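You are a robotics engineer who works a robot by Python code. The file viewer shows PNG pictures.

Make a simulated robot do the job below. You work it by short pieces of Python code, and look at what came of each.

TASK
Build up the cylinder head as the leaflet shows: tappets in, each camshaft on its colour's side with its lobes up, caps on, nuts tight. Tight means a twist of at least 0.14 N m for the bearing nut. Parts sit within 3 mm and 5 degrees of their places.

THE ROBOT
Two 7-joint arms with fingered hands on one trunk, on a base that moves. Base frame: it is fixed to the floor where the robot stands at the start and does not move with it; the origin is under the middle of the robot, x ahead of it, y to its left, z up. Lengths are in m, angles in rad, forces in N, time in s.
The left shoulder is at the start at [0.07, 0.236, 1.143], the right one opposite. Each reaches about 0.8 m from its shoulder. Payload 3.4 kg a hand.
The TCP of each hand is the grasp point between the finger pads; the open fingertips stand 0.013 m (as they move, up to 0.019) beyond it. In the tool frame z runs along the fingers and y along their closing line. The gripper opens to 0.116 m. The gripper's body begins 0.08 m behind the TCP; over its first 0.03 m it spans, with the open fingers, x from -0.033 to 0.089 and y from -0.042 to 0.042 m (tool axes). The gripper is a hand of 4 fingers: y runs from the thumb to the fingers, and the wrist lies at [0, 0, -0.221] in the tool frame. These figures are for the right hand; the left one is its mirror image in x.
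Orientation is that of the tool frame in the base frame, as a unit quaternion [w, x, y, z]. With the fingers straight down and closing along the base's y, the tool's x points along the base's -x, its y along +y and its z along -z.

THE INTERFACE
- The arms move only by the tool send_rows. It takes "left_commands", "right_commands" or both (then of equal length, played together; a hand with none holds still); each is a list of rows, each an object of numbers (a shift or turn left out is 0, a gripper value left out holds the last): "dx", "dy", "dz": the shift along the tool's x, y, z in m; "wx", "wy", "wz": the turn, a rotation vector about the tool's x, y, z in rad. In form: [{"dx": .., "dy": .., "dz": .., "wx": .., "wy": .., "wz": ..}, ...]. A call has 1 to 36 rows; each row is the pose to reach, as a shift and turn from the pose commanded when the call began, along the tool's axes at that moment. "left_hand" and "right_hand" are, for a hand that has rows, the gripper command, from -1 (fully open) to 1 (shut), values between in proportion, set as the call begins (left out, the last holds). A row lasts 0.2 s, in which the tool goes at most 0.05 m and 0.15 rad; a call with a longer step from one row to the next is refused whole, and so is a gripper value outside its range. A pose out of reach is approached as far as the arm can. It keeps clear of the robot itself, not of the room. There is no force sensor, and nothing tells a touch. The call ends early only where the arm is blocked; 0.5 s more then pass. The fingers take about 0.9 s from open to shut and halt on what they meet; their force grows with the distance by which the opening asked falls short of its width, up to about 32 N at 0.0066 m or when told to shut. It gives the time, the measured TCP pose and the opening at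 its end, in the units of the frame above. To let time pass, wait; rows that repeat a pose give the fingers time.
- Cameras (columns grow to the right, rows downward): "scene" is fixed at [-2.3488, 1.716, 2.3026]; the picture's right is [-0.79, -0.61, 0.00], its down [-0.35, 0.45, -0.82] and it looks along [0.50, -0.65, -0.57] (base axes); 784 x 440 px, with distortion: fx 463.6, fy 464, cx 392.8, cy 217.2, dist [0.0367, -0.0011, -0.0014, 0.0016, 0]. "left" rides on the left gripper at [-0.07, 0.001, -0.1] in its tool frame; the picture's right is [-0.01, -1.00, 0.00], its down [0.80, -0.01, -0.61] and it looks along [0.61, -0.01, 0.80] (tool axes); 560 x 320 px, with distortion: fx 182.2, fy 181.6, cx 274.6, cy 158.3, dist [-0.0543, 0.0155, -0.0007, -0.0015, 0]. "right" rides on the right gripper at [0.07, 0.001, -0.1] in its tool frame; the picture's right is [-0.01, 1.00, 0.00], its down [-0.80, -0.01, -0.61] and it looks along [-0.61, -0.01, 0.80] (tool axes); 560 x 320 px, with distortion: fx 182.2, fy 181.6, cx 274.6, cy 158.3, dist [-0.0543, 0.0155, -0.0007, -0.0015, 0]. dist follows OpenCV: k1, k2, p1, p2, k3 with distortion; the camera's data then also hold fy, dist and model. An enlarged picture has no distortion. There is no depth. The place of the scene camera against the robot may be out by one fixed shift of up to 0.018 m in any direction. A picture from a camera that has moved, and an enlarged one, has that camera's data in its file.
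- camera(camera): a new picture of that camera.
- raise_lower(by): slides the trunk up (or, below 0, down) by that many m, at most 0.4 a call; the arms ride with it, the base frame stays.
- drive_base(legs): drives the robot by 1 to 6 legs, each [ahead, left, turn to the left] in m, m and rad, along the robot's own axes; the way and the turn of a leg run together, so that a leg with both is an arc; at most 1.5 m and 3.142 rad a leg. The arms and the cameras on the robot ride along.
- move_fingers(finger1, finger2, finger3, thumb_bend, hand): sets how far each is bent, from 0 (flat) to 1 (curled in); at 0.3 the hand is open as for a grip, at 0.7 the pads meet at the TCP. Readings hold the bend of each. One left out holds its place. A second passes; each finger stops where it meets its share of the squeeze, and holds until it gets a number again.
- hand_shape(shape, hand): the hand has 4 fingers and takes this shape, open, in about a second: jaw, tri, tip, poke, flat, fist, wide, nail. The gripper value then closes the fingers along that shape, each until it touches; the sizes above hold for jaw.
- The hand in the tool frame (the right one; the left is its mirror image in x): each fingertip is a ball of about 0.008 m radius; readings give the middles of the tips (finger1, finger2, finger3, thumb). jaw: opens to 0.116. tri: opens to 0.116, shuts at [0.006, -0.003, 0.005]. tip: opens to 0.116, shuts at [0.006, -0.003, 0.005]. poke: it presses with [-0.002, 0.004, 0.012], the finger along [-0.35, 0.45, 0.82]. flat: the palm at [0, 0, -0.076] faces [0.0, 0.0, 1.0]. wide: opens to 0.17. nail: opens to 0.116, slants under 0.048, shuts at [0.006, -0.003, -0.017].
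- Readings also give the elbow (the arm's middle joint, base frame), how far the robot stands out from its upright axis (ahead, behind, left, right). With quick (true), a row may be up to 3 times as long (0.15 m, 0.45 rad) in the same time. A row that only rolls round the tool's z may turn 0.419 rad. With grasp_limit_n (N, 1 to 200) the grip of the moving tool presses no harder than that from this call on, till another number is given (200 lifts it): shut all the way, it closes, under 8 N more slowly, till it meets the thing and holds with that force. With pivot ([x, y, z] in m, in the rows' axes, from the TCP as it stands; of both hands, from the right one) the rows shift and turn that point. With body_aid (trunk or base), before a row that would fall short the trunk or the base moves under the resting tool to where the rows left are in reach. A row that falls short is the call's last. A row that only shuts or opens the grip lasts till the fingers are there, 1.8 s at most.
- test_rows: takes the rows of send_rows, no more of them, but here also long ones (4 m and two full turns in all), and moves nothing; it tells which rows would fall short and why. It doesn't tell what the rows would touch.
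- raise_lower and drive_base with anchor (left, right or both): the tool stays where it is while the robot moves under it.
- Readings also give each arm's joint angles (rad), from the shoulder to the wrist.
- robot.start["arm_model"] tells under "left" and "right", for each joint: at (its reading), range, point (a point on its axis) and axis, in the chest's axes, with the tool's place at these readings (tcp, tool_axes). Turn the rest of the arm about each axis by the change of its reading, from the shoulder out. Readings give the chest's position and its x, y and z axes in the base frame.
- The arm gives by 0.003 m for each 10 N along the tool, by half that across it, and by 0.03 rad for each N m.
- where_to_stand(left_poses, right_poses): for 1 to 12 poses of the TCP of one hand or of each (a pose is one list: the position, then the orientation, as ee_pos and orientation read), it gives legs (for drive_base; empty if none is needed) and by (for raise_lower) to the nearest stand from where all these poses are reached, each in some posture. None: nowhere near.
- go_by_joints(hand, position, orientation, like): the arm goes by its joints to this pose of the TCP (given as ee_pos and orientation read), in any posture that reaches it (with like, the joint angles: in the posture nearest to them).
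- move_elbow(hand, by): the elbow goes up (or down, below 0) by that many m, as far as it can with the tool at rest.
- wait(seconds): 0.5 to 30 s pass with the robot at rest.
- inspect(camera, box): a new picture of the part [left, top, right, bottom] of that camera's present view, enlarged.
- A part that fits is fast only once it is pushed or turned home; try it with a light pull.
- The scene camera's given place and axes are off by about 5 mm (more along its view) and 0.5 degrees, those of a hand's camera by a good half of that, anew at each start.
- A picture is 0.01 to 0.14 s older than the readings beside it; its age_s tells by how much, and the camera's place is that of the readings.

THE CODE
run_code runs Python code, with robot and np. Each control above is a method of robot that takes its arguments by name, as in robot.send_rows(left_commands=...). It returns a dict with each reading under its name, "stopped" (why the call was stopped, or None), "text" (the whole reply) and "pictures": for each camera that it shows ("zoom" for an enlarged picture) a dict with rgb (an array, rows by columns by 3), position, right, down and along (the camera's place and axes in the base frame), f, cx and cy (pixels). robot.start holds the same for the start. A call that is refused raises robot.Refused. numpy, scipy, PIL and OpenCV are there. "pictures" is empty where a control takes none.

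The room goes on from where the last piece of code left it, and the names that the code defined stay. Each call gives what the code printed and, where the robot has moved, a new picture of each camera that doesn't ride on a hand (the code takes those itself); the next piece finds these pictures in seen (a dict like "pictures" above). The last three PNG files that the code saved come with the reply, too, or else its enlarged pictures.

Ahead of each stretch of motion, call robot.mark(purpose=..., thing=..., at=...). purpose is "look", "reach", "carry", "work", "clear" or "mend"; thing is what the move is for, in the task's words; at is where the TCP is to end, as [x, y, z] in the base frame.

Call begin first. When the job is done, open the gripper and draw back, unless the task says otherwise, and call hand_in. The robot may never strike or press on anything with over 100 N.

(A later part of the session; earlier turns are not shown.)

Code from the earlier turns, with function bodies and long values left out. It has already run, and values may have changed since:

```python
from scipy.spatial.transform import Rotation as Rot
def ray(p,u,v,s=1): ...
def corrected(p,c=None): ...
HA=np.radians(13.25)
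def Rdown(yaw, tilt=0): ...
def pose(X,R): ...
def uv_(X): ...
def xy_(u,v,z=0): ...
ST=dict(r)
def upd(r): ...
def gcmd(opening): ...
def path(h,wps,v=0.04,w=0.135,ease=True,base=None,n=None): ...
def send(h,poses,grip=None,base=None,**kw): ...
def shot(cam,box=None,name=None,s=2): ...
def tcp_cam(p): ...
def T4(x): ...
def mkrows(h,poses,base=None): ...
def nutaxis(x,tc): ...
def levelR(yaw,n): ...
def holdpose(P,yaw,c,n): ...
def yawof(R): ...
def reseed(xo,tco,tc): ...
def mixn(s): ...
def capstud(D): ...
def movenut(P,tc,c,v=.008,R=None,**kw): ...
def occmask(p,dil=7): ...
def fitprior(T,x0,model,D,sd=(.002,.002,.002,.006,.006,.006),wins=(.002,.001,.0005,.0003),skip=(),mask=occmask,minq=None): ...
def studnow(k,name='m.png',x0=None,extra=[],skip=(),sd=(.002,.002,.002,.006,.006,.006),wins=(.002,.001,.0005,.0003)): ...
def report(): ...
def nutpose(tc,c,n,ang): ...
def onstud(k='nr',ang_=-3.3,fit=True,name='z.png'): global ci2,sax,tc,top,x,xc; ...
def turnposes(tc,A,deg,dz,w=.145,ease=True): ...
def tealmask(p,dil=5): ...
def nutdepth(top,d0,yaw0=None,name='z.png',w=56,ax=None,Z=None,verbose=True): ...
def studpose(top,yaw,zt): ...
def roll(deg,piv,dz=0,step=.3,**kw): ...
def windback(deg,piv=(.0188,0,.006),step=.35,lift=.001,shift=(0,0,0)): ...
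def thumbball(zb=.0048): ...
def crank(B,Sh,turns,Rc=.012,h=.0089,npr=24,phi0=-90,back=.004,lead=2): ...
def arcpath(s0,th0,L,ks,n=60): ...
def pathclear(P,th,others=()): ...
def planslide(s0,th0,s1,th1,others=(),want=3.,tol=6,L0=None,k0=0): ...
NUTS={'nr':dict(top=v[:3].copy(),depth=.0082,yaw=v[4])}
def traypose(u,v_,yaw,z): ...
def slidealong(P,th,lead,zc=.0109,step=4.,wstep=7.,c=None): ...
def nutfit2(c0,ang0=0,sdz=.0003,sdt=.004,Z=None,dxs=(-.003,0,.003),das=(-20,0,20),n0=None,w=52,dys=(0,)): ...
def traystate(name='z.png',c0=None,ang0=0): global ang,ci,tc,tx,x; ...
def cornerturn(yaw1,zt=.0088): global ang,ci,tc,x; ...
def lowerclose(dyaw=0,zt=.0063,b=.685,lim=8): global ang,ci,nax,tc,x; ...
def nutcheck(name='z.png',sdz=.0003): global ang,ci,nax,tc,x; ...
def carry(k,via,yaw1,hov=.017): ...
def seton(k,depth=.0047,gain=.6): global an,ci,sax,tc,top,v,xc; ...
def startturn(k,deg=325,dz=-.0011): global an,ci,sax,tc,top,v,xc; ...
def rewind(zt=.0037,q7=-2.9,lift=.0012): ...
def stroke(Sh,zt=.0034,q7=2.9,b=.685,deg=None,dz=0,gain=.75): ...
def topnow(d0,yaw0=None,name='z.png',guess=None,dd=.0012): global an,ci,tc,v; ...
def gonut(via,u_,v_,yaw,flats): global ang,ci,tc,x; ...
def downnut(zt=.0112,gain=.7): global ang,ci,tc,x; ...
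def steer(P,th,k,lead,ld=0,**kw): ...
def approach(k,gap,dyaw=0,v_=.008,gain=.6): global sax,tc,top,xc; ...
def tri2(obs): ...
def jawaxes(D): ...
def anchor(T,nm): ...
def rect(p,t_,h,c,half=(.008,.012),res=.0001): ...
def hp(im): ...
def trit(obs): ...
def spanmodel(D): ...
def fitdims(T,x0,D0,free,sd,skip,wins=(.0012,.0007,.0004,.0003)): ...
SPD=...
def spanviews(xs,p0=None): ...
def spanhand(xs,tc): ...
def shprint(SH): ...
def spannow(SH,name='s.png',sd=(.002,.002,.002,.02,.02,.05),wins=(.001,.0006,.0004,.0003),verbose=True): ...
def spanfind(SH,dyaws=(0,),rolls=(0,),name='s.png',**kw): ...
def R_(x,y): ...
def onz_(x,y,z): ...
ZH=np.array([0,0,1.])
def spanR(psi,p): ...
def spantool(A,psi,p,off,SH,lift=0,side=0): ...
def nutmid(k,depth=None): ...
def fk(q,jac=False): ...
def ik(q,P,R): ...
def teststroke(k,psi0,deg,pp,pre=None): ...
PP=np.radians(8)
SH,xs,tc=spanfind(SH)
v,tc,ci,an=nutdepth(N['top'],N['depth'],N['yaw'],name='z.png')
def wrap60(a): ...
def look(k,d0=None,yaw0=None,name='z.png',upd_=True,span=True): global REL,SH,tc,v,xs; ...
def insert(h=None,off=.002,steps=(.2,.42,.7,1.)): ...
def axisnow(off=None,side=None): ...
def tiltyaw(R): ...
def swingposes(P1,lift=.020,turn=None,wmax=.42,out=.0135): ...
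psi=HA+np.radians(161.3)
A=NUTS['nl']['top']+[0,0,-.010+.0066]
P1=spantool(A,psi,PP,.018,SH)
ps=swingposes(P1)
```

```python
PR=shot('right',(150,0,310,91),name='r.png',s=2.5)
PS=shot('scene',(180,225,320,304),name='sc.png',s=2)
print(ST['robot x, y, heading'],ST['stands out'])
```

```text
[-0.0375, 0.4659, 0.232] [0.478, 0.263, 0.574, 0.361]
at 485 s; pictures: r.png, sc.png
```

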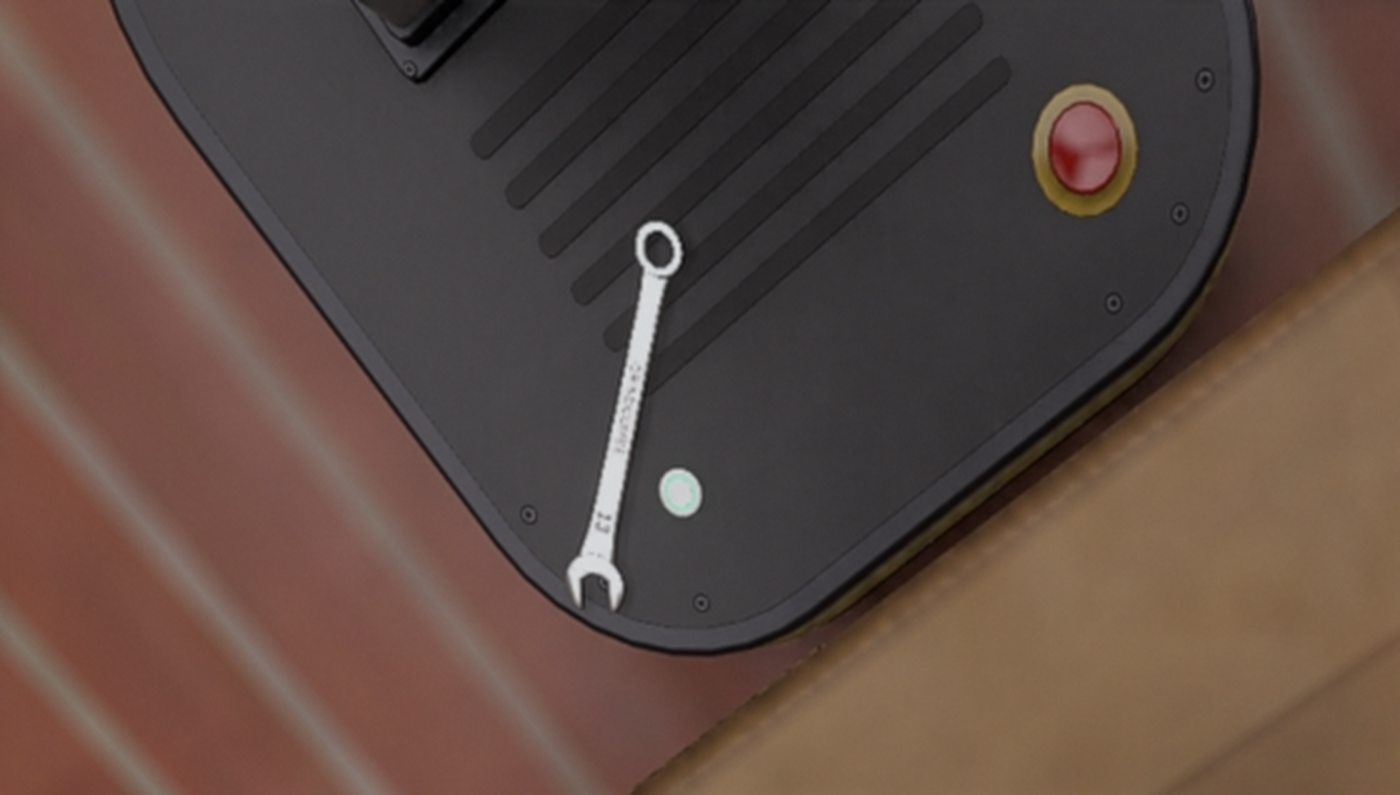

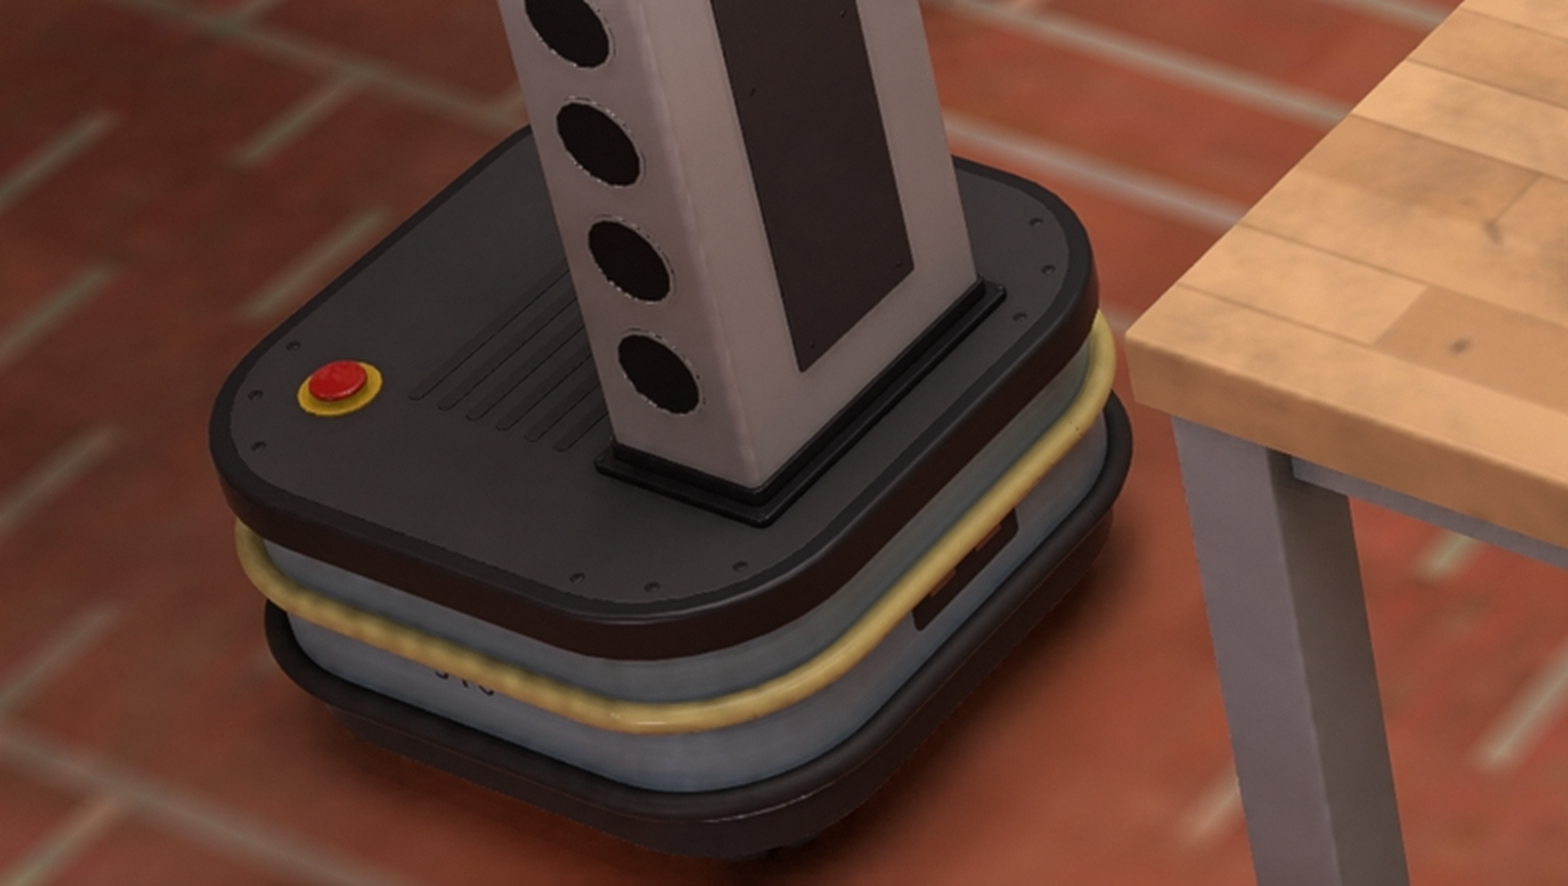

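```python
qr=corrected(PR); qs=corrected(PS)
def rR(x,y): return ray(qr,x/2.5,y/2.5)
def rS(x,y): return ray(qs,x/2,y/2)
def tri_(rs):
    A_=sum(np.eye(3)-np.outer(d,d)/(d@d) for o,d in rs); b=sum((np.eye(3)-np.outer(d,d)/(d@d))@o for o,d in rs); X=np.linalg.solve(A_,b); return X,[np.linalg.norm(np.cross(X-o,d))/np.linalg.norm(d) for o,d in rs]
for a,b in (((1113,302),(293,345)),((1180,213),(255,395)),((1205,79),(258,447))):
    X,e=tri_([rR(*a),rS(*b)]); print(uv_(X),e)
zd=X[2]
def onR(x,y,z): o,d=rR(x,y); return o+d*(z-o[2])/d[2]
for z in (zd,zd+.01,zd-.01):
    J=onR(597,585,z+.003); G=onR(659,249,z+.005); print(z,uv_(J),uv_(G),np.linalg.norm(J-G))
print('base',uv_(np.r_[ST['robot x, y, heading'][:2],0]))
for nm,pt in (('button',(680,492)),('col corner',(415,80)),('edge1',(330,310)),('edge2',(520,575)),('corner',(620,640)),('edge3',(800,630)),('edge4',(1100,400))): print(nm,uv_(onR(*pt,zd)))
```

```text
[0.2654 0.5657 0.2462] [np.float64(0.0026894017477819172), np.float64(0.0026894017477820205)]
[0.2539 0.6099 0.2457] [np.float64(0.0027666435399086166), np.float64(0.002766643539908185)]
[0.2191 0.6445 0.2454] [np.float64(0.0026869150913265663), np.float64(0.0026869150913266474)]
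0.24541407316720795 [0.2214 0.2817 0.2484] [0.1337 0.4019 0.2504] 0.1488103107694711
0.25541407316720793 [0.2226 0.2844 0.2584] [0.1359 0.4032 0.2604] 0.14707923919535745
0.23541407316720794 [0.2202 0.2791 0.2384] [0.1314 0.4007 0.2404] 0.15054138621800076
base [0.0703 0.4621 0.    ]
button [0.213  0.3442 0.2454]
col corner [0.0259 0.3509 0.2454]
edge1 [0.0639 0.2547 0.2454]
edge2 [0.1958 0.251  0.2454]
corner [0.2468 0.2734 0.2454]
edge3 [0.2951 0.3552 0.2454]
edge4 [0.2965 0.5413 0.2454]
at 485 s; pictures: none, as the robot has not moved
```

```python
J=xy_(.2207,.2803,.243); G=xy_(.1324,.4013,.244); e=(G-J)/np.linalg.norm(G-J); phi=np.arctan2(e[1],e[0]); print('handle dir (table)',np.degrees(phi-HA))
for s in (.075,):
  for dz in (.010,.02,.04,.08):
    for yw in (phi+np.pi,phi):
        P=J+e*s; P[2]=.24+dz; R=Rdown(yw)
        try:
            r=robot.where_to_stand(right_poses=[pose(P,R)]); print(dz,round(np.degrees(yw-HA)),r['text'][:300])
        except Exception as ex: print('refused',ex)
tc=tcp_cam(shot('right'))
P=J+e*.075; P[2]=.252
ps=[(xy_(.25,.1,1.0),Rdown(phi+np.pi)),(xy_(.2,.15,.7),Rdown(phi+np.pi)),(P,Rdown(phi+np.pi))]
print(robot.test_rows(right_commands=mkrows('right',ps,tc))['text'])
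```

```text
handle dir (table) 126.12017593101935
0.01 306 legs: [[-0.15, 0.075, 0.0]]
by: -0.5
0.01 126 legs: [[-0.15, 0.075, 0.0]]
by: -0.5
0.02 306 legs: [[0.0, 0.15, 0.0]]
by: -0.4
0.02 126 legs: [[0.0, 0.15, 0.0]]
by: -0.4
0.04 306 legs: []
by: -0.4
0.04 126 legs: []
by: -0.4
0.08 306 legs: []
by: -0.4
0.08 126 legs: []
by: -0.4
right hand would fall short: row 1, 2, 3 (row 1: joint 4 at its end (1 is at the shoulder); short by 0.234 m and 0.227 rad; no clear posture reaches the last pose from here; with body_aid the robot looks for a place from which the rows are in reach)
right fingertips at the last pose, as now bent (base frame): [[0.083, 0.385, 0.248], [0.112, 0.36, 0.249], [0.104, 0.351, 0.249], [0.074, 0.375, 0.249]]
at 485 s; pictures: scene
```

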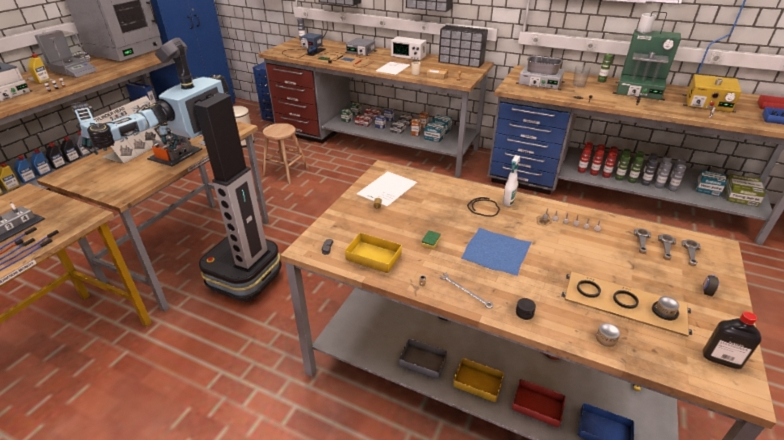

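```python
def okstand(P,R,hand='right'):
    r=robot.where_to_stand(**{hand+'_poses':[pose(P,R)]}); return r.get('legs')==[],r.get('by')
def lowest(XY,R,hand='right'):
    lo,hi=.24,.31
    for _ in range(7):
        z=(lo+hi)/2; ok,by=okstand(np.r_[XY[:2],z],R,hand)
        if ok: hi=z
        else: lo=z
    return round(hi,4),by
print('mid',lowest(J+e*.075,Rdown(phi+np.pi)))
print('jaw',lowest(J,Rdown(phi+np.pi)))
print('ring',lowest(G,Rdown(phi+np.pi)))
for s in (-.02,-.04,-.06): print(s,lowest(J+e*s,Rdown(phi+np.pi)))
print(ST['right_fingertips'],ST['right_shape'])
```

```text
mid (0.2624, -0.4)
jaw (0.2624, -0.4)
ring (0.2624, -0.5)
-0.02 (0.2624, -0.4)
-0.04 (0.2624, -0.4)
-0.06 (0.2405, -0.5)
[[0.0184, 0.0071, 0.0057], [-0.0193, 0.0079, 0.0036], [-0.0192, -0.0051, 0.0035], [0.0189, -0.0066, 0.0042]] jaw
at 485 s; pictures: scene
```

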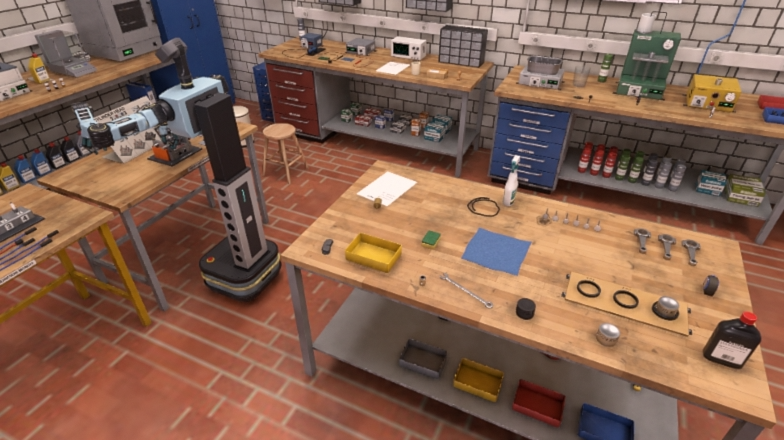

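```python
p=shot('scene'); q=corrected(p)
def onS(x,y,z): o,d=ray(q,x/2,y/2); return o+d*(z-o[2])/d[2]
print('leg foot',uv_(onS(620,752,0)))
for z in (.75,.8,.86,.9): print(z,uv_(onS(567,510,z)),uv_(onS(757,322,z)))
print('stool',uv_(onS(578,362,0)),uv_(onS(530,345,0)),uv_(onS(612,335,0)))
print('bench corners',uv_(onS(243,418,.86)),uv_(onS(513,254,.86)),'legs',uv_(onS(330,617,0)),uv_(onS(531,445,0)))
print(ST['right_elbow'],uv_(ST['right_elbow']),uv_(ST['left_elbow']))
```

```text
leg foot [-0.7719  0.928   0.    ]
0.75 [-0.6168  0.7963  0.75  ] [-0.6195 -0.2943  0.75  ]
0.8 [-0.6578  0.8418  0.8   ] [-0.6605 -0.2137  0.8   ]
0.86 [-0.7071  0.8963  0.86  ] [-0.7096 -0.1169  0.86  ]
0.9 [-0.7399  0.9327  0.9   ] [-0.7424 -0.0524  0.9   ]
stool [ 0.5912 -0.7969  0.    ] [ 0.8948 -0.8293  0.    ] [ 0.5885 -1.0811  0.    ]
bench corners [0.3047 0.9473 0.86  ] [ 0.3099 -0.1927  0.86  ] legs [0.3842 0.8904 0.    ] [ 0.3812 -0.1657  0.    ]
[0.3515, 0.244, 1.2608] [0.3981 0.1569 1.2608] [0.1716 0.9732 1.3297]
at 485 s; pictures: none, as the robot has not moved
```

```python
B0=np.array(ST['robot x, y, heading'])
def torob(X,B): c,s=np.cos(B[2]),np.sin(B[2]); d=np.array(X[:2])-B[:2]; return np.array([c*d[0]+s*d[1],-s*d[0]+c*d[1],X[2]])
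def fromrob(X,B=None): B=np.array(ST['robot x, y, heading']) if B is None else B; c,s=np.cos(B[2]),np.sin(B[2]); return np.array([B[0]+c*X[0]-s*X[1],B[1]+s*X[0]+c*X[1],X[2]])
Jr,Gr=torob(J,B0),torob(G,B0); print(Jr,Gr)
robot.mark(purpose='mend',thing='spanner',at=[float(a) for a in fromrob((Jr+Gr)/2+[-.25,0,.05],B0)])
upd(robot.drive_base(legs=[[-.25,0,0]])); print(ST['robot x, y, heading'],ST['time_s'])
print(uv_(ST['right_elbow']),uv_(ST['left_elbow']),uv_(ST['left_ee_pos']),uv_(ST['right_ee_pos']))
p=shot('right',name='r.png')
```

```text
[ 0.1503 -0.1819  0.243 ] [ 0.0621 -0.0608  0.244 ]
[-0.2767, 0.411, 0.235] 487.3
[0.1472 0.1558 1.2599] [-0.0764  0.9702  1.33  ] [0.2029 0.853  1.137 ] [0.1217 0.4741 1.    ]
at 487 s; pictures: scene, r.png
```

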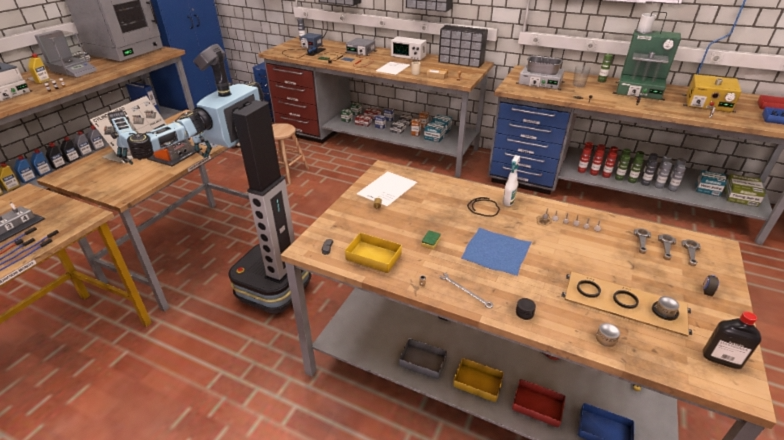

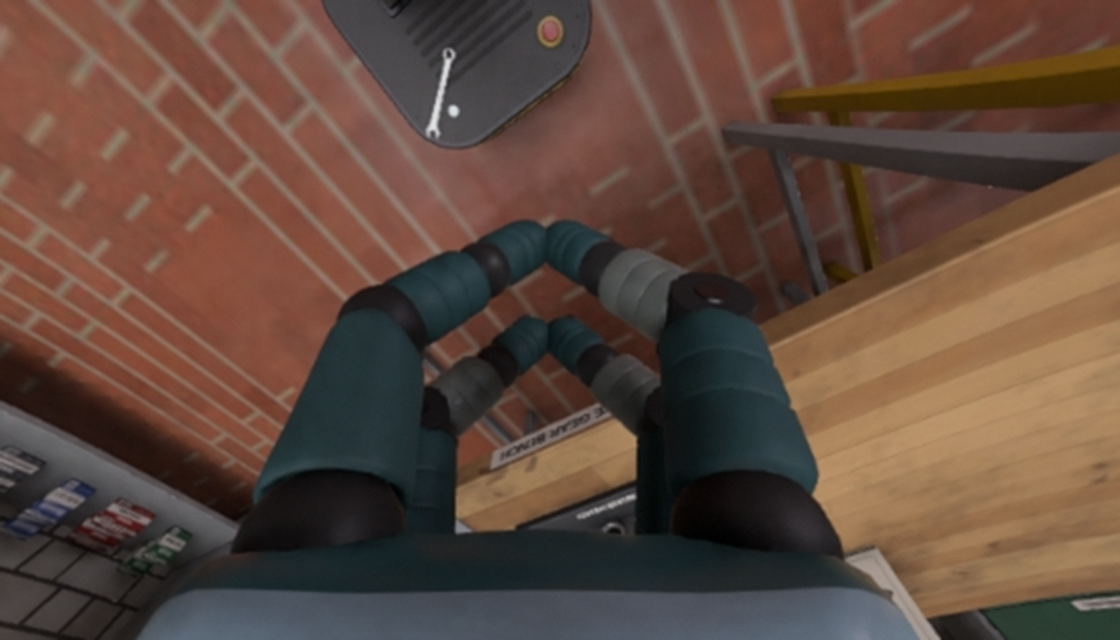

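```python
upd(robot.drive_base(legs=[[-.07,0,0]])); print(ST['robot x, y, heading'],ST['stands out'],uv_(ST['left_ee_pos']))
assert uv_(np.r_[ST['robot x, y, heading'][:2],0])[0]+ST['stands out'][0]<.26
upd(robot.raise_lower(by=-.4)); print(ST['time_s'],ST['chest position'],ST['right_joint angles'])
J,G=fromrob(Jr),fromrob(Gr); e=(G-J)/np.linalg.norm(G-J); phi=np.arctan2(e[1],e[0])
tc=tcp_cam(shot('right'))
for z in (.30,.265,.26,.255,.25,.245):
    P=J+e*.08; P[2]=z; R=Rdown(phi+np.pi)
    ps=path('right',[(P+[0,0,.12],R),(P,R)],base=tc)
    print(z,robot.test_rows(right_commands=mkrows('right',ps,tc))['text'].split('right fingertips')[0])
```

```text
[-0.3459, 0.3928, 0.233] [0.479, 0.263, 0.574, 0.362] [0.134  0.8533 1.1376]
494.9 [-0.3453, 0.395, 0.93] [1.323, 0.363, -1.705, 2.009, -1.773, 1.393, -2.471]
0.3 every row is in reach

0.265 every row is in reach

0.26 every row is in reach

0.255 right hand would fall short: row 13 (row 13: the arm would meet the robot's body; short by 0.008 m and 0.0 rad; no clear posture reaches the last pose from here; it does with the base 0.0 m ahead and 0.2 to the left; with body_aid the robot looks for a place from which the rows are in reach)

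0.25 right hand would fall short: row 13 (row 13: the arm would meet the robot's body; short by 0.013 m and 0.0 rad; no clear posture reaches the last pose from here; it does with the base 0.0 m ahead and 0.2 to the left; with body_aid the robot looks for a place from which the rows are in reach)

0.245 right hand would fall short: row 13 (row 13: the arm would meet the robot's body; short by 0.018 m and 0.0 rad; no clear posture reaches the last pose from here; it does with the base 0.0 m ahead and 0.2 to the left; with body_aid the robot looks for a place from which the rows are in reach)
at 495 s; pictures: scene
```

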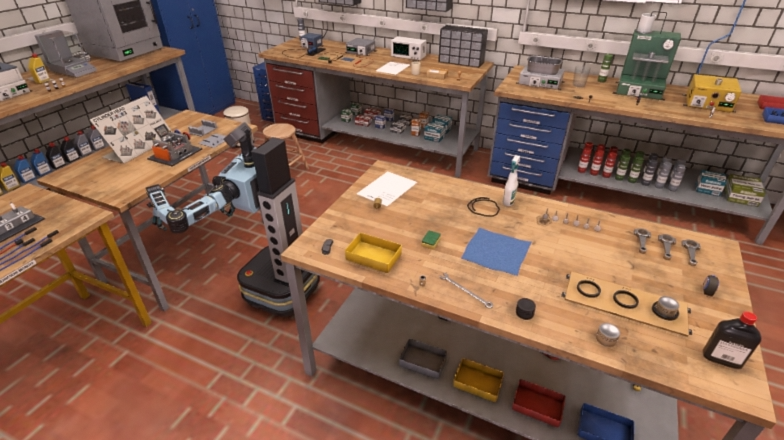

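```python
P=J+e*.08; P[2]=.285; R=Rdown(phi+np.pi)
ps=path('right',[(P+[0,0,.10],R),(P,R)],base=tc)
robot.mark(purpose='mend',thing='spanner',at=[float(a) for a in P])
send('right',ps,grip=gcmd(.03),base=tc); print(ST['time_s'],ST['right_joint angles'],ST['right_ee_pos'],ST['right_fingertips'],ST['chest position'])
p=shot('right',name='r.png')
```

```text
498.4 [0.618, 0.403, -2.283, 1.614, -2.852, 0.946, -1.707] [-0.2203, 0.3018, 0.284] [[0.0187, 0.0231, 0.0053], [-0.0189, 0.0229, 0.0042], [-0.019, -0.023, 0.0038], [0.0193, -0.0232, 0.0047]] [-0.3457, 0.3958, 0.9289]
at 498 s; pictures: scene, r.png
```

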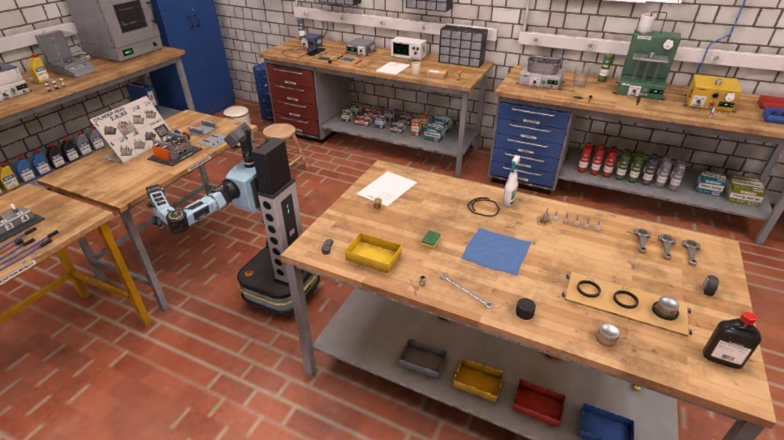

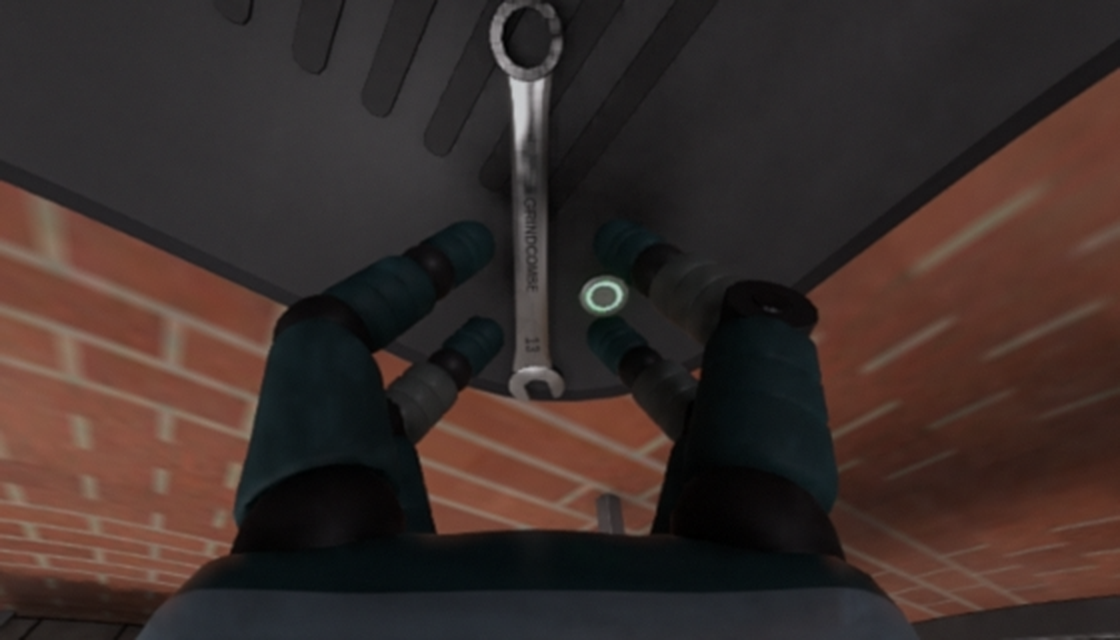

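```python
tc=tcp_cam(p); q=corrected(p)
def onP(x,y,z): o,d=ray(q,x/2,y/2); return o+d*(z-o[2])/d[2]
for z in (.24,.245,.25,.255):
    Jw=onP(539,386,z+.0027); Gw=onP(527,36,z+.004); print(z,np.linalg.norm(Jw-Gw))
from scipy.optimize import brentq
z=brentq(lambda z: np.linalg.norm(onP(539,386,z+.0027)-onP(527,36,z+.004))-.1504,.2,.28); Jw=onP(539,386,z+.0027); Gw=onP(527,36,z+.004)
x0=np.r_[Jw[:2],z,np.arctan2(*(Gw-Jw)[1::-1])-.018,0,0]; SD=spanhand(x0,tc)
SD,xs,tc=spanfind(SD,wins=(.002,.001,.0005,.0003),sd=(.003,.003,.004,.05,.03,.03)); SD,xs,tc=spanfind(SD); print(xs[:3],np.degrees(xs[3:]),torob(xs[:3],np.array(ST['robot x, y, heading'])))
for dz in (.018,.020,.022,.024,.026):
    print(dz,robot.test_rows(right_commands=[dict(dz=dz)])['text'].split('right fingertips')[0][:150])
```

```text
0.24 0.15963599762157812
0.245 0.15394302435350682
0.25 0.14825006615671765
0.255 0.14255712483680621
score 126 159 jaw in hand [-79.    -5.36  34.73] handle dir y,z deg [ 1.52 -0.68] roll deg -1.19 grasp pt [-3.  -6.1 33.9]
score 122 156 jaw in hand [-79.05  -5.38  34.69] handle dir y,z deg [ 1.54 -0.54] roll deg -1.34 grasp pt [-3.  -6.1 34. ]
[-0.1637  0.2475  0.2489] [137.7373  -1.1305  -0.4814] [ 0.1438 -0.1835  0.2489]
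0.018 every row is in reach

0.02 every row is in reach

0.022 every row is in reach

0.024 right hand would fall short: row 1 (row 1: the arm would meet the robot's body; short by 0.003 m and 0.0 rad; no clear posture reaches the last pose f
0.026 right hand would fall short: row 1 (row 1: the arm would meet the robot's body; short by 0.004 m and 0.0 rad; no clear posture reaches the last pose f
at 498 s; pictures: scene, s.png
```

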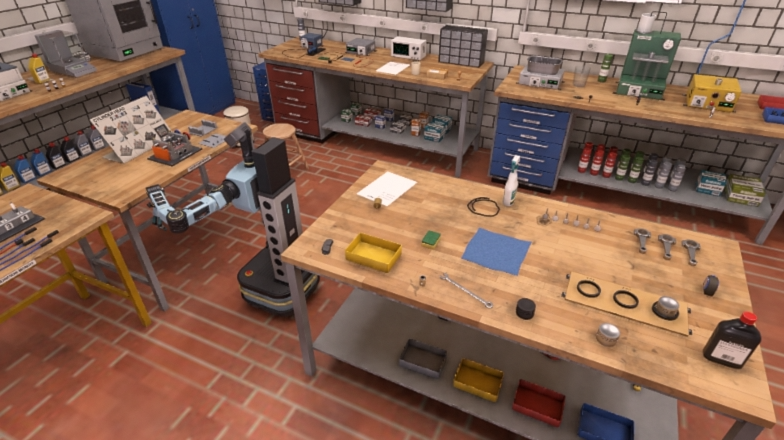

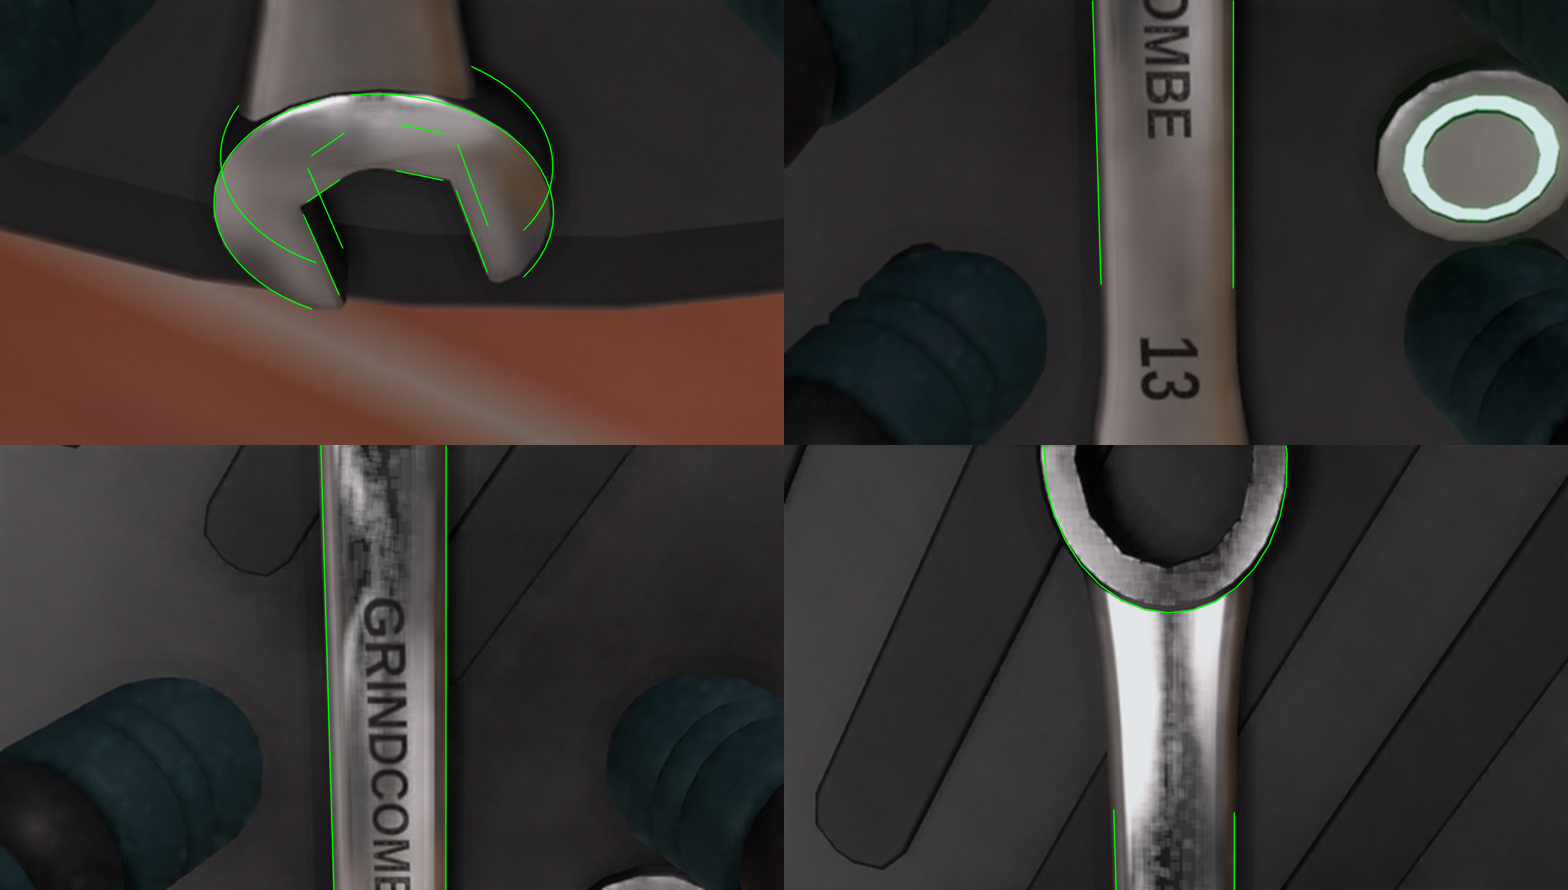

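```python
Rs_,o_=T4(xs); e=Rs_[:,0].copy(); e[2]=0; e/=np.linalg.norm(e); nrm=np.cross(ZH,e); H0=o_+Rs_@[0,SPD['yo'],0]
phi=np.arctan2(e[1],e[0]); R=Rdown(phi+np.pi)
def reach_ok(ps): return 'every row' in robot.test_rows(right_commands=mkrows('right',ps,tc))['text']
def lowz(XY,R):
    lo,hi=.225,.275
    for _ in range(7):
        z=(lo+hi)/2
        if reach_ok([(np.r_[XY[:2],.285],R),(np.r_[XY[:2],z],R)]): hi=z
        else: lo=z
    return hi
for s in (.15,.08,0,-.025,-.03,-.035,-.04,-.045,-.05,-.06,-.07):
    print('front pair at s=',round((s+.019)*1000),'lowest TCP',round(lowz(H0+e*s,R),4))
# visual edge
q=corrected(p); B=np.array(ST['robot x, y, heading'])
for pt in ((100,216),(280,303),(385,350),(450,382),(500,396),(560,401),(620,394),(700,360),(810,288),(1000,135)):
    X=onP(*pt,.2462); print(pt,np.round(torob(X,B)[:2],4),'s',round((X-H0)@e*1000,1),'n',round((X-H0)@nrm*1000,1))
```

```text
front pair at s= 169 lowest TCP 0.2598
front pair at s= 99 lowest TCP 0.2594
front pair at s= 19 lowest TCP 0.2598
front pair at s= -6 lowest TCP 0.2605
front pair at s= -11 lowest TCP 0.2605
front pair at s= -16 lowest TCP 0.2605
front pair at s= -21 lowest TCP 0.2605
front pair at s= -26 lowest TCP 0.2605
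front pair at s= -31 lowest TCP 0.2605
front pair at s= -41 lowest TCP 0.2254
front pair at s= -51 lowest TCP 0.2254
(100, 216) [-0.0546 -0.207 ] s 92.7 n 174.3
(280, 303) [ 0.0153 -0.2103] s 50.5 n 118.5
(385, 350) [ 0.0669 -0.21  ] s 21.6 n 75.8
(450, 382) [ 0.1049 -0.2122] s -1.7 n 45.7
(500, 396) [ 0.1333 -0.2062] s -12.8 n 18.8
(560, 401) [ 0.1637 -0.1899] s -16.5 n -15.5
(620, 394) [ 0.1879 -0.1653] s -9.9 n -49.4
(700, 360) [ 0.2044 -0.1208] s 17.5 n -88.1
(810, 288) [ 0.2106 -0.0607] s 63.5 n -127.2
(1000, 135) [0.2064 0.0156] s 129.0 n -166.8
at 498 s; pictures: scene
```

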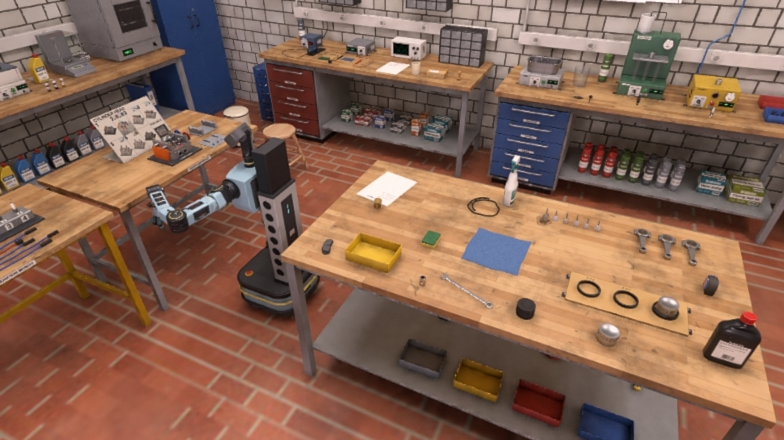

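```python
P=H0+e*.1468; P[2]=.2632
ps=path('right',[(P+[0,0,.012],R),(P,R)],base=tc,v=.02)
print(robot.test_rows(right_commands=mkrows('right',ps,tc))['text'][:200])
robot.mark(purpose='mend',thing='spanner',at=[float(a) for a in P])
send('right',ps,grip=gcmd(.008),base=tc,grasp_limit_n=200); print(ST['time_s'],ST['right_joint angles'],ST['right_ee_pos'],ST['right_fingertips'],ST['right_opening'])
p=shot('right',name='r.png'); tc=tcp_cam(p); SD=spanhand(xs,tc); SD,xs,tc=spanfind(SD); print(xs[:3],tc[0])
```

```text
every row is in reach
right fingertips at the last pose, as now bent (base frame): [[-0.272, 0.374, 0.26], [-0.243, 0.348, 0.259], [-0.274, 0.314, 0.26], [-0.303, 0.34, 0.259]]
500.0 [0.476, 0.211, -2.278, 1.433, -2.868, 0.977, -1.616] [-0.2741, 0.3455, 0.2651] [[0.0189, 0.0108, 0.0037], [-0.0189, 0.0124, 0.0044], [-0.0194, -0.0125, 0.0035], [0.019, -0.012, 0.0038]] 0.0088
score 194 224 jaw in hand [-147.08    1.8    13.42] handle dir y,z deg [-0.16 -0.05] roll deg -0.66 grasp pt [-71.1  -1.1  13.4]
[-0.1626  0.2483  0.2495] [-0.2727  0.3458  0.2635]
at 500 s; pictures: scene, r.png, s.png
```

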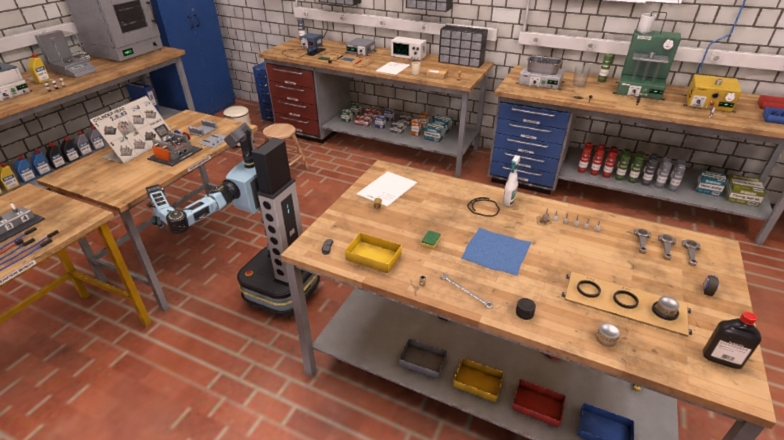

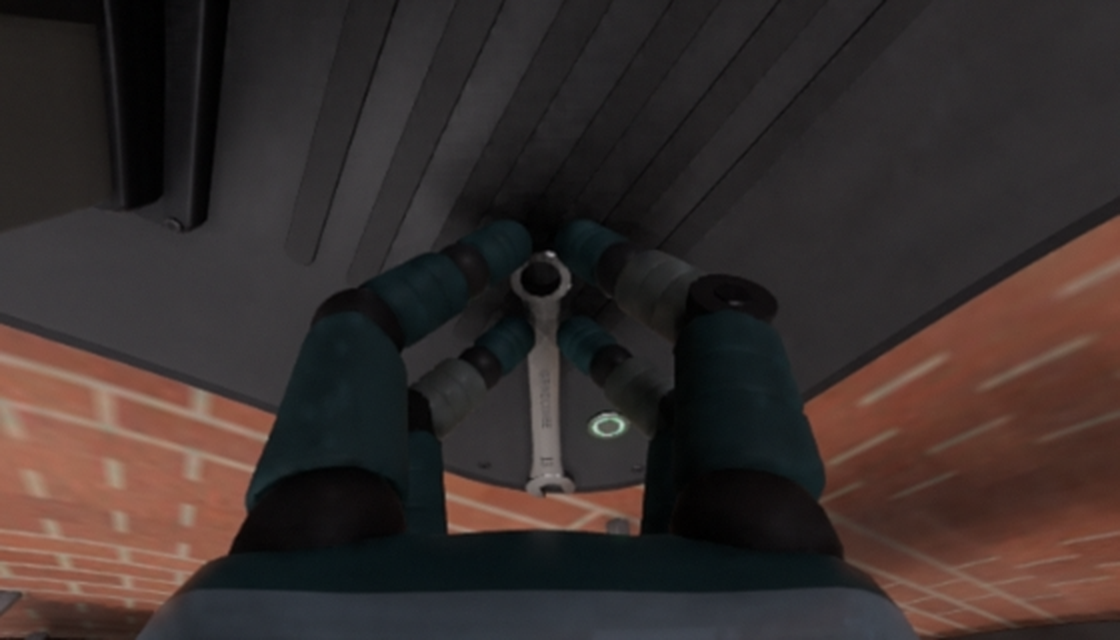

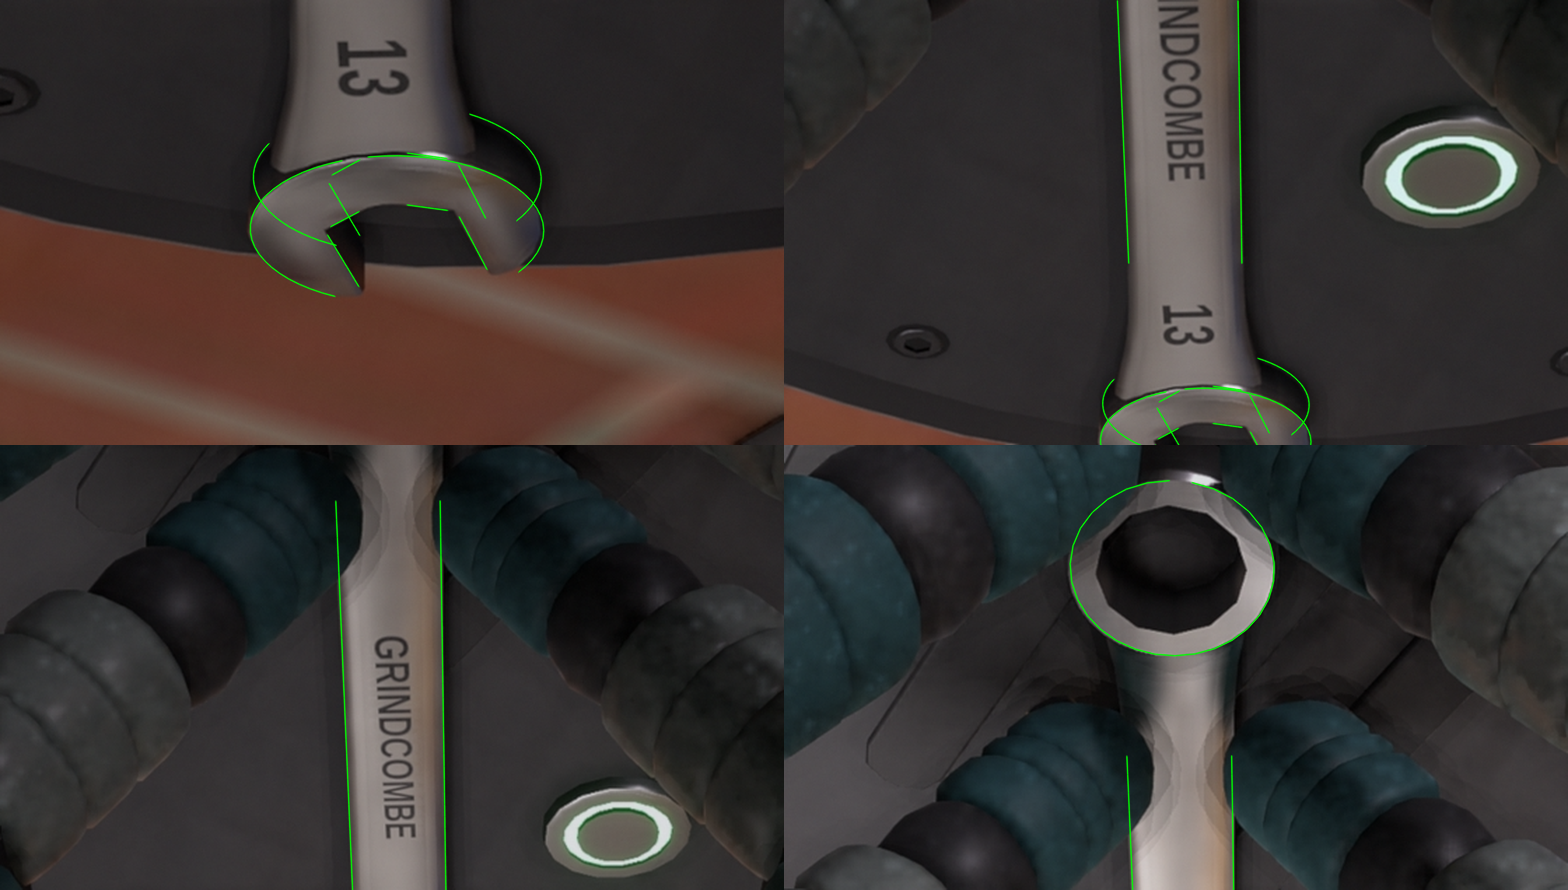

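```python
def pushrows(d,dz): 
    n=max(3,int(np.ceil(d/.007))); wt=np.ones(n); wt[0]=.4; wt[-1]=.5
    return [(tc[0]-e*d*s-ZH*dz,tc[1]) for s in np.cumsum(wt)/wt.sum()]
ps=pushrows(.03,.0015); print(robot.test_rows(right_commands=mkrows('right',ps,tc))['text'][:160])
robot.mark(purpose='mend',thing='spanner',at=[float(a) for a in ps[-1][0]])
send('right',ps,base=tc); print(ST['time_s'],ST['right_ee_pos'],ST['right_fingertips'],ST['right_opening'])
SD,xs,tc=spanfind((SD[0]+[.002,0,-.001],SD[1]),wins=(.003,.0015,.0008,.0004,.0003)); print(xs[:3],tc[0],'moved',(xs[:3]-o_)@e,(xs[:3]-o_)@nrm)
p=shot('right',name='r.png')
```

```text
right hand would fall short: row 5 (row 5: the arm would meet the robot's body; short by 0.003 m and 0.0 rad; another posture of the arm reaches the last pose; 
500.8 [-0.2721, 0.3419, 0.2635] [[0.0189, 0.0108, 0.0037], [-0.0189, 0.0124, 0.0044], [-0.0194, -0.0125, 0.0035], [0.019, -0.012, 0.0038]] 0.0089
score 150 179 jaw in hand [-146.82    1.58   12.96] handle dir y,z deg [-0.05  0.82] roll deg -0.44 grasp pt [-70.8  -1.2  14.1]
[-0.1611  0.2456  0.2486] [-0.2707  0.3432  0.2622] moved -0.00320540300513693 -0.0003555254164007054
at 501 s; pictures: scene, s.png, r.png
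```

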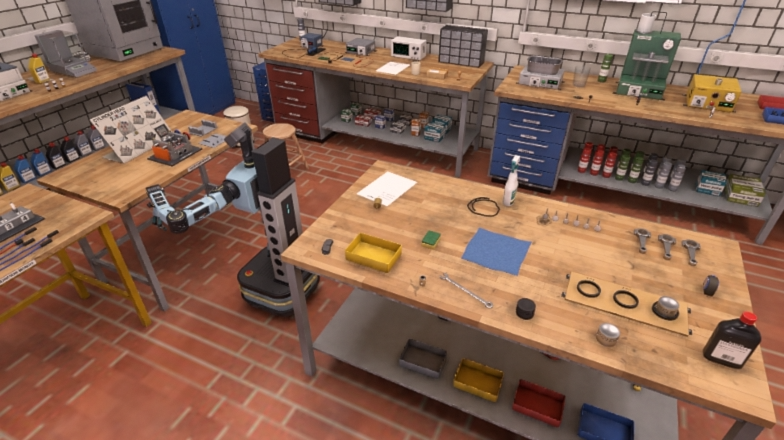

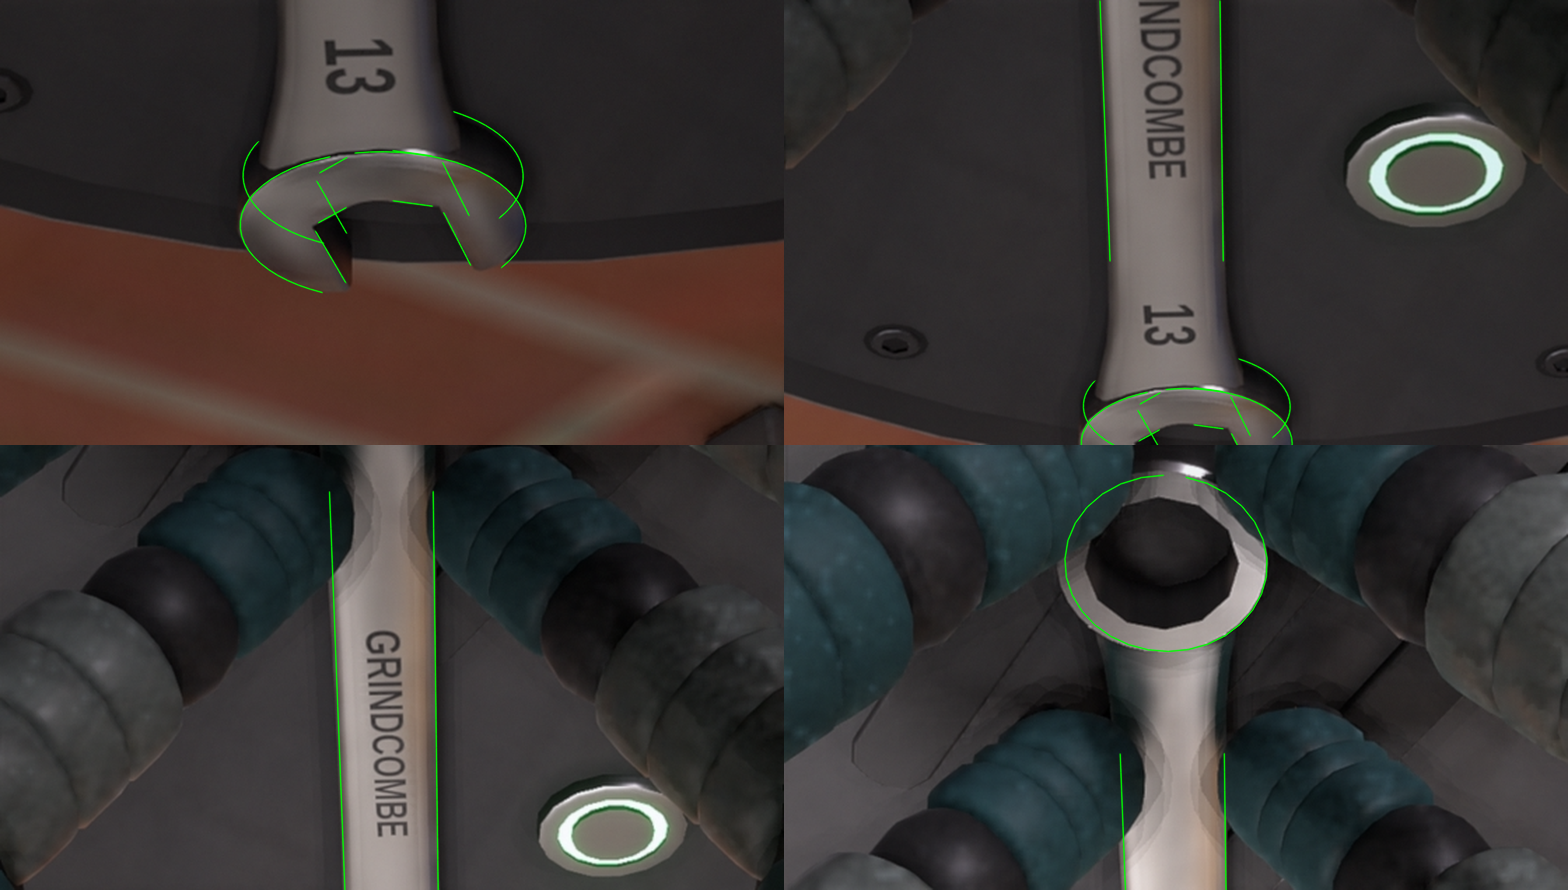

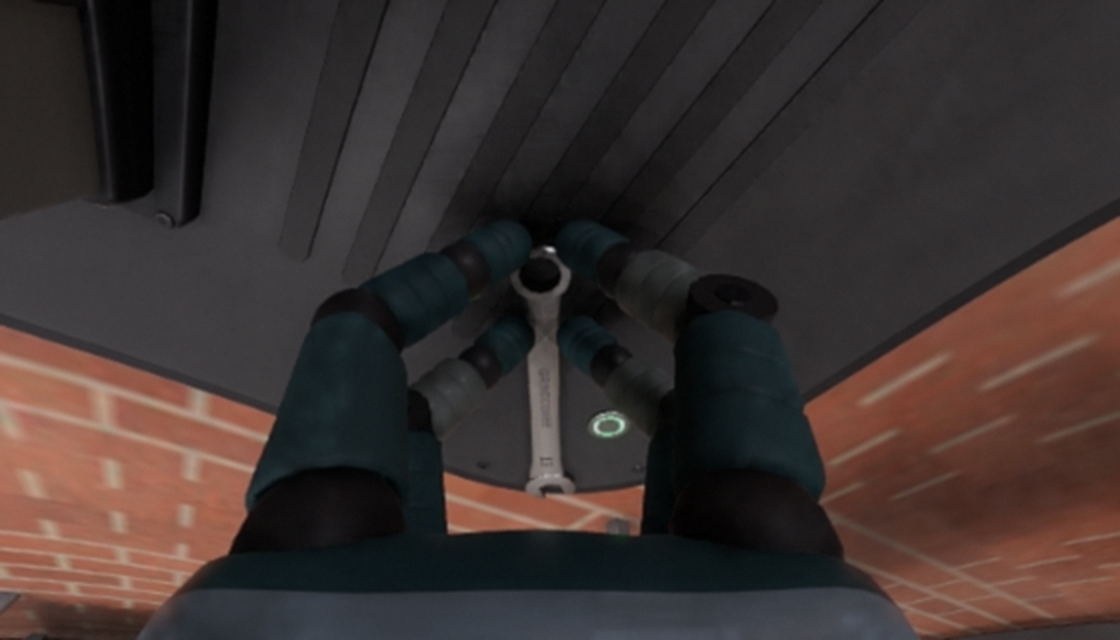

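```python
for dz in (0,-.0003,-.0006,-.001):
    ps=pushrows(.03,dz); t=robot.test_rows(right_commands=mkrows('right',ps,tc))['text']; print(dz,t[:60])
    if 'every row' in t: break
assert 'every row' in t
robot.mark(purpose='mend',thing='spanner',at=[float(a) for a in ps[-1][0]])
r=send('right',ps,base=tc); print(r['text'][:200]); print(ST['time_s'],ST['right_ee_pos'],ST['right_fingertips'],ST['right_opening'])
SD,xs,tc=spanfind((SD[0]+[.003,0,0],SD[1]),wins=(.003,.0015,.0008,.0004,.0003)); print(xs[:3],tc[0],'moved',(xs[:3]-o_)@e,(xs[:3]-o_)@nrm)
p=shot('right',name='r.png')
```

```text
0 every row is in reach
right fingertips at the last pose, as 
time_s: 502.4
left_ee_pos: [-0.0663, 0.8598, 0.7373]
left_orientation: [-0.003, -0.109, 0.994, 0.006]
left_opening: 0.0334
left_shape: jaw
left_bend: [0.59, 0.59, 0.59, 0.58]
left_fingertips: [[-0.018
502.4 [-0.2492, 0.3226, 0.2629] [[0.0195, 0.0118, 0.0038], [-0.0189, 0.0124, 0.0044], [-0.0194, -0.0125, 0.0035], [0.0182, -0.0117, 0.0044]] 0.008
score 190 215 jaw in hand [-142.34    4.3    12.81] handle dir y,z deg [-0.92  0.12] roll deg -0.86 grasp pt [-66.4   0.4  13. ]
[-0.1398  0.2305  0.25  ] [-0.2478  0.3231  0.2635] moved -0.02916265771658409 -0.0035117380946178196
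at 502 s; pictures: scene, s.png, r.png
```

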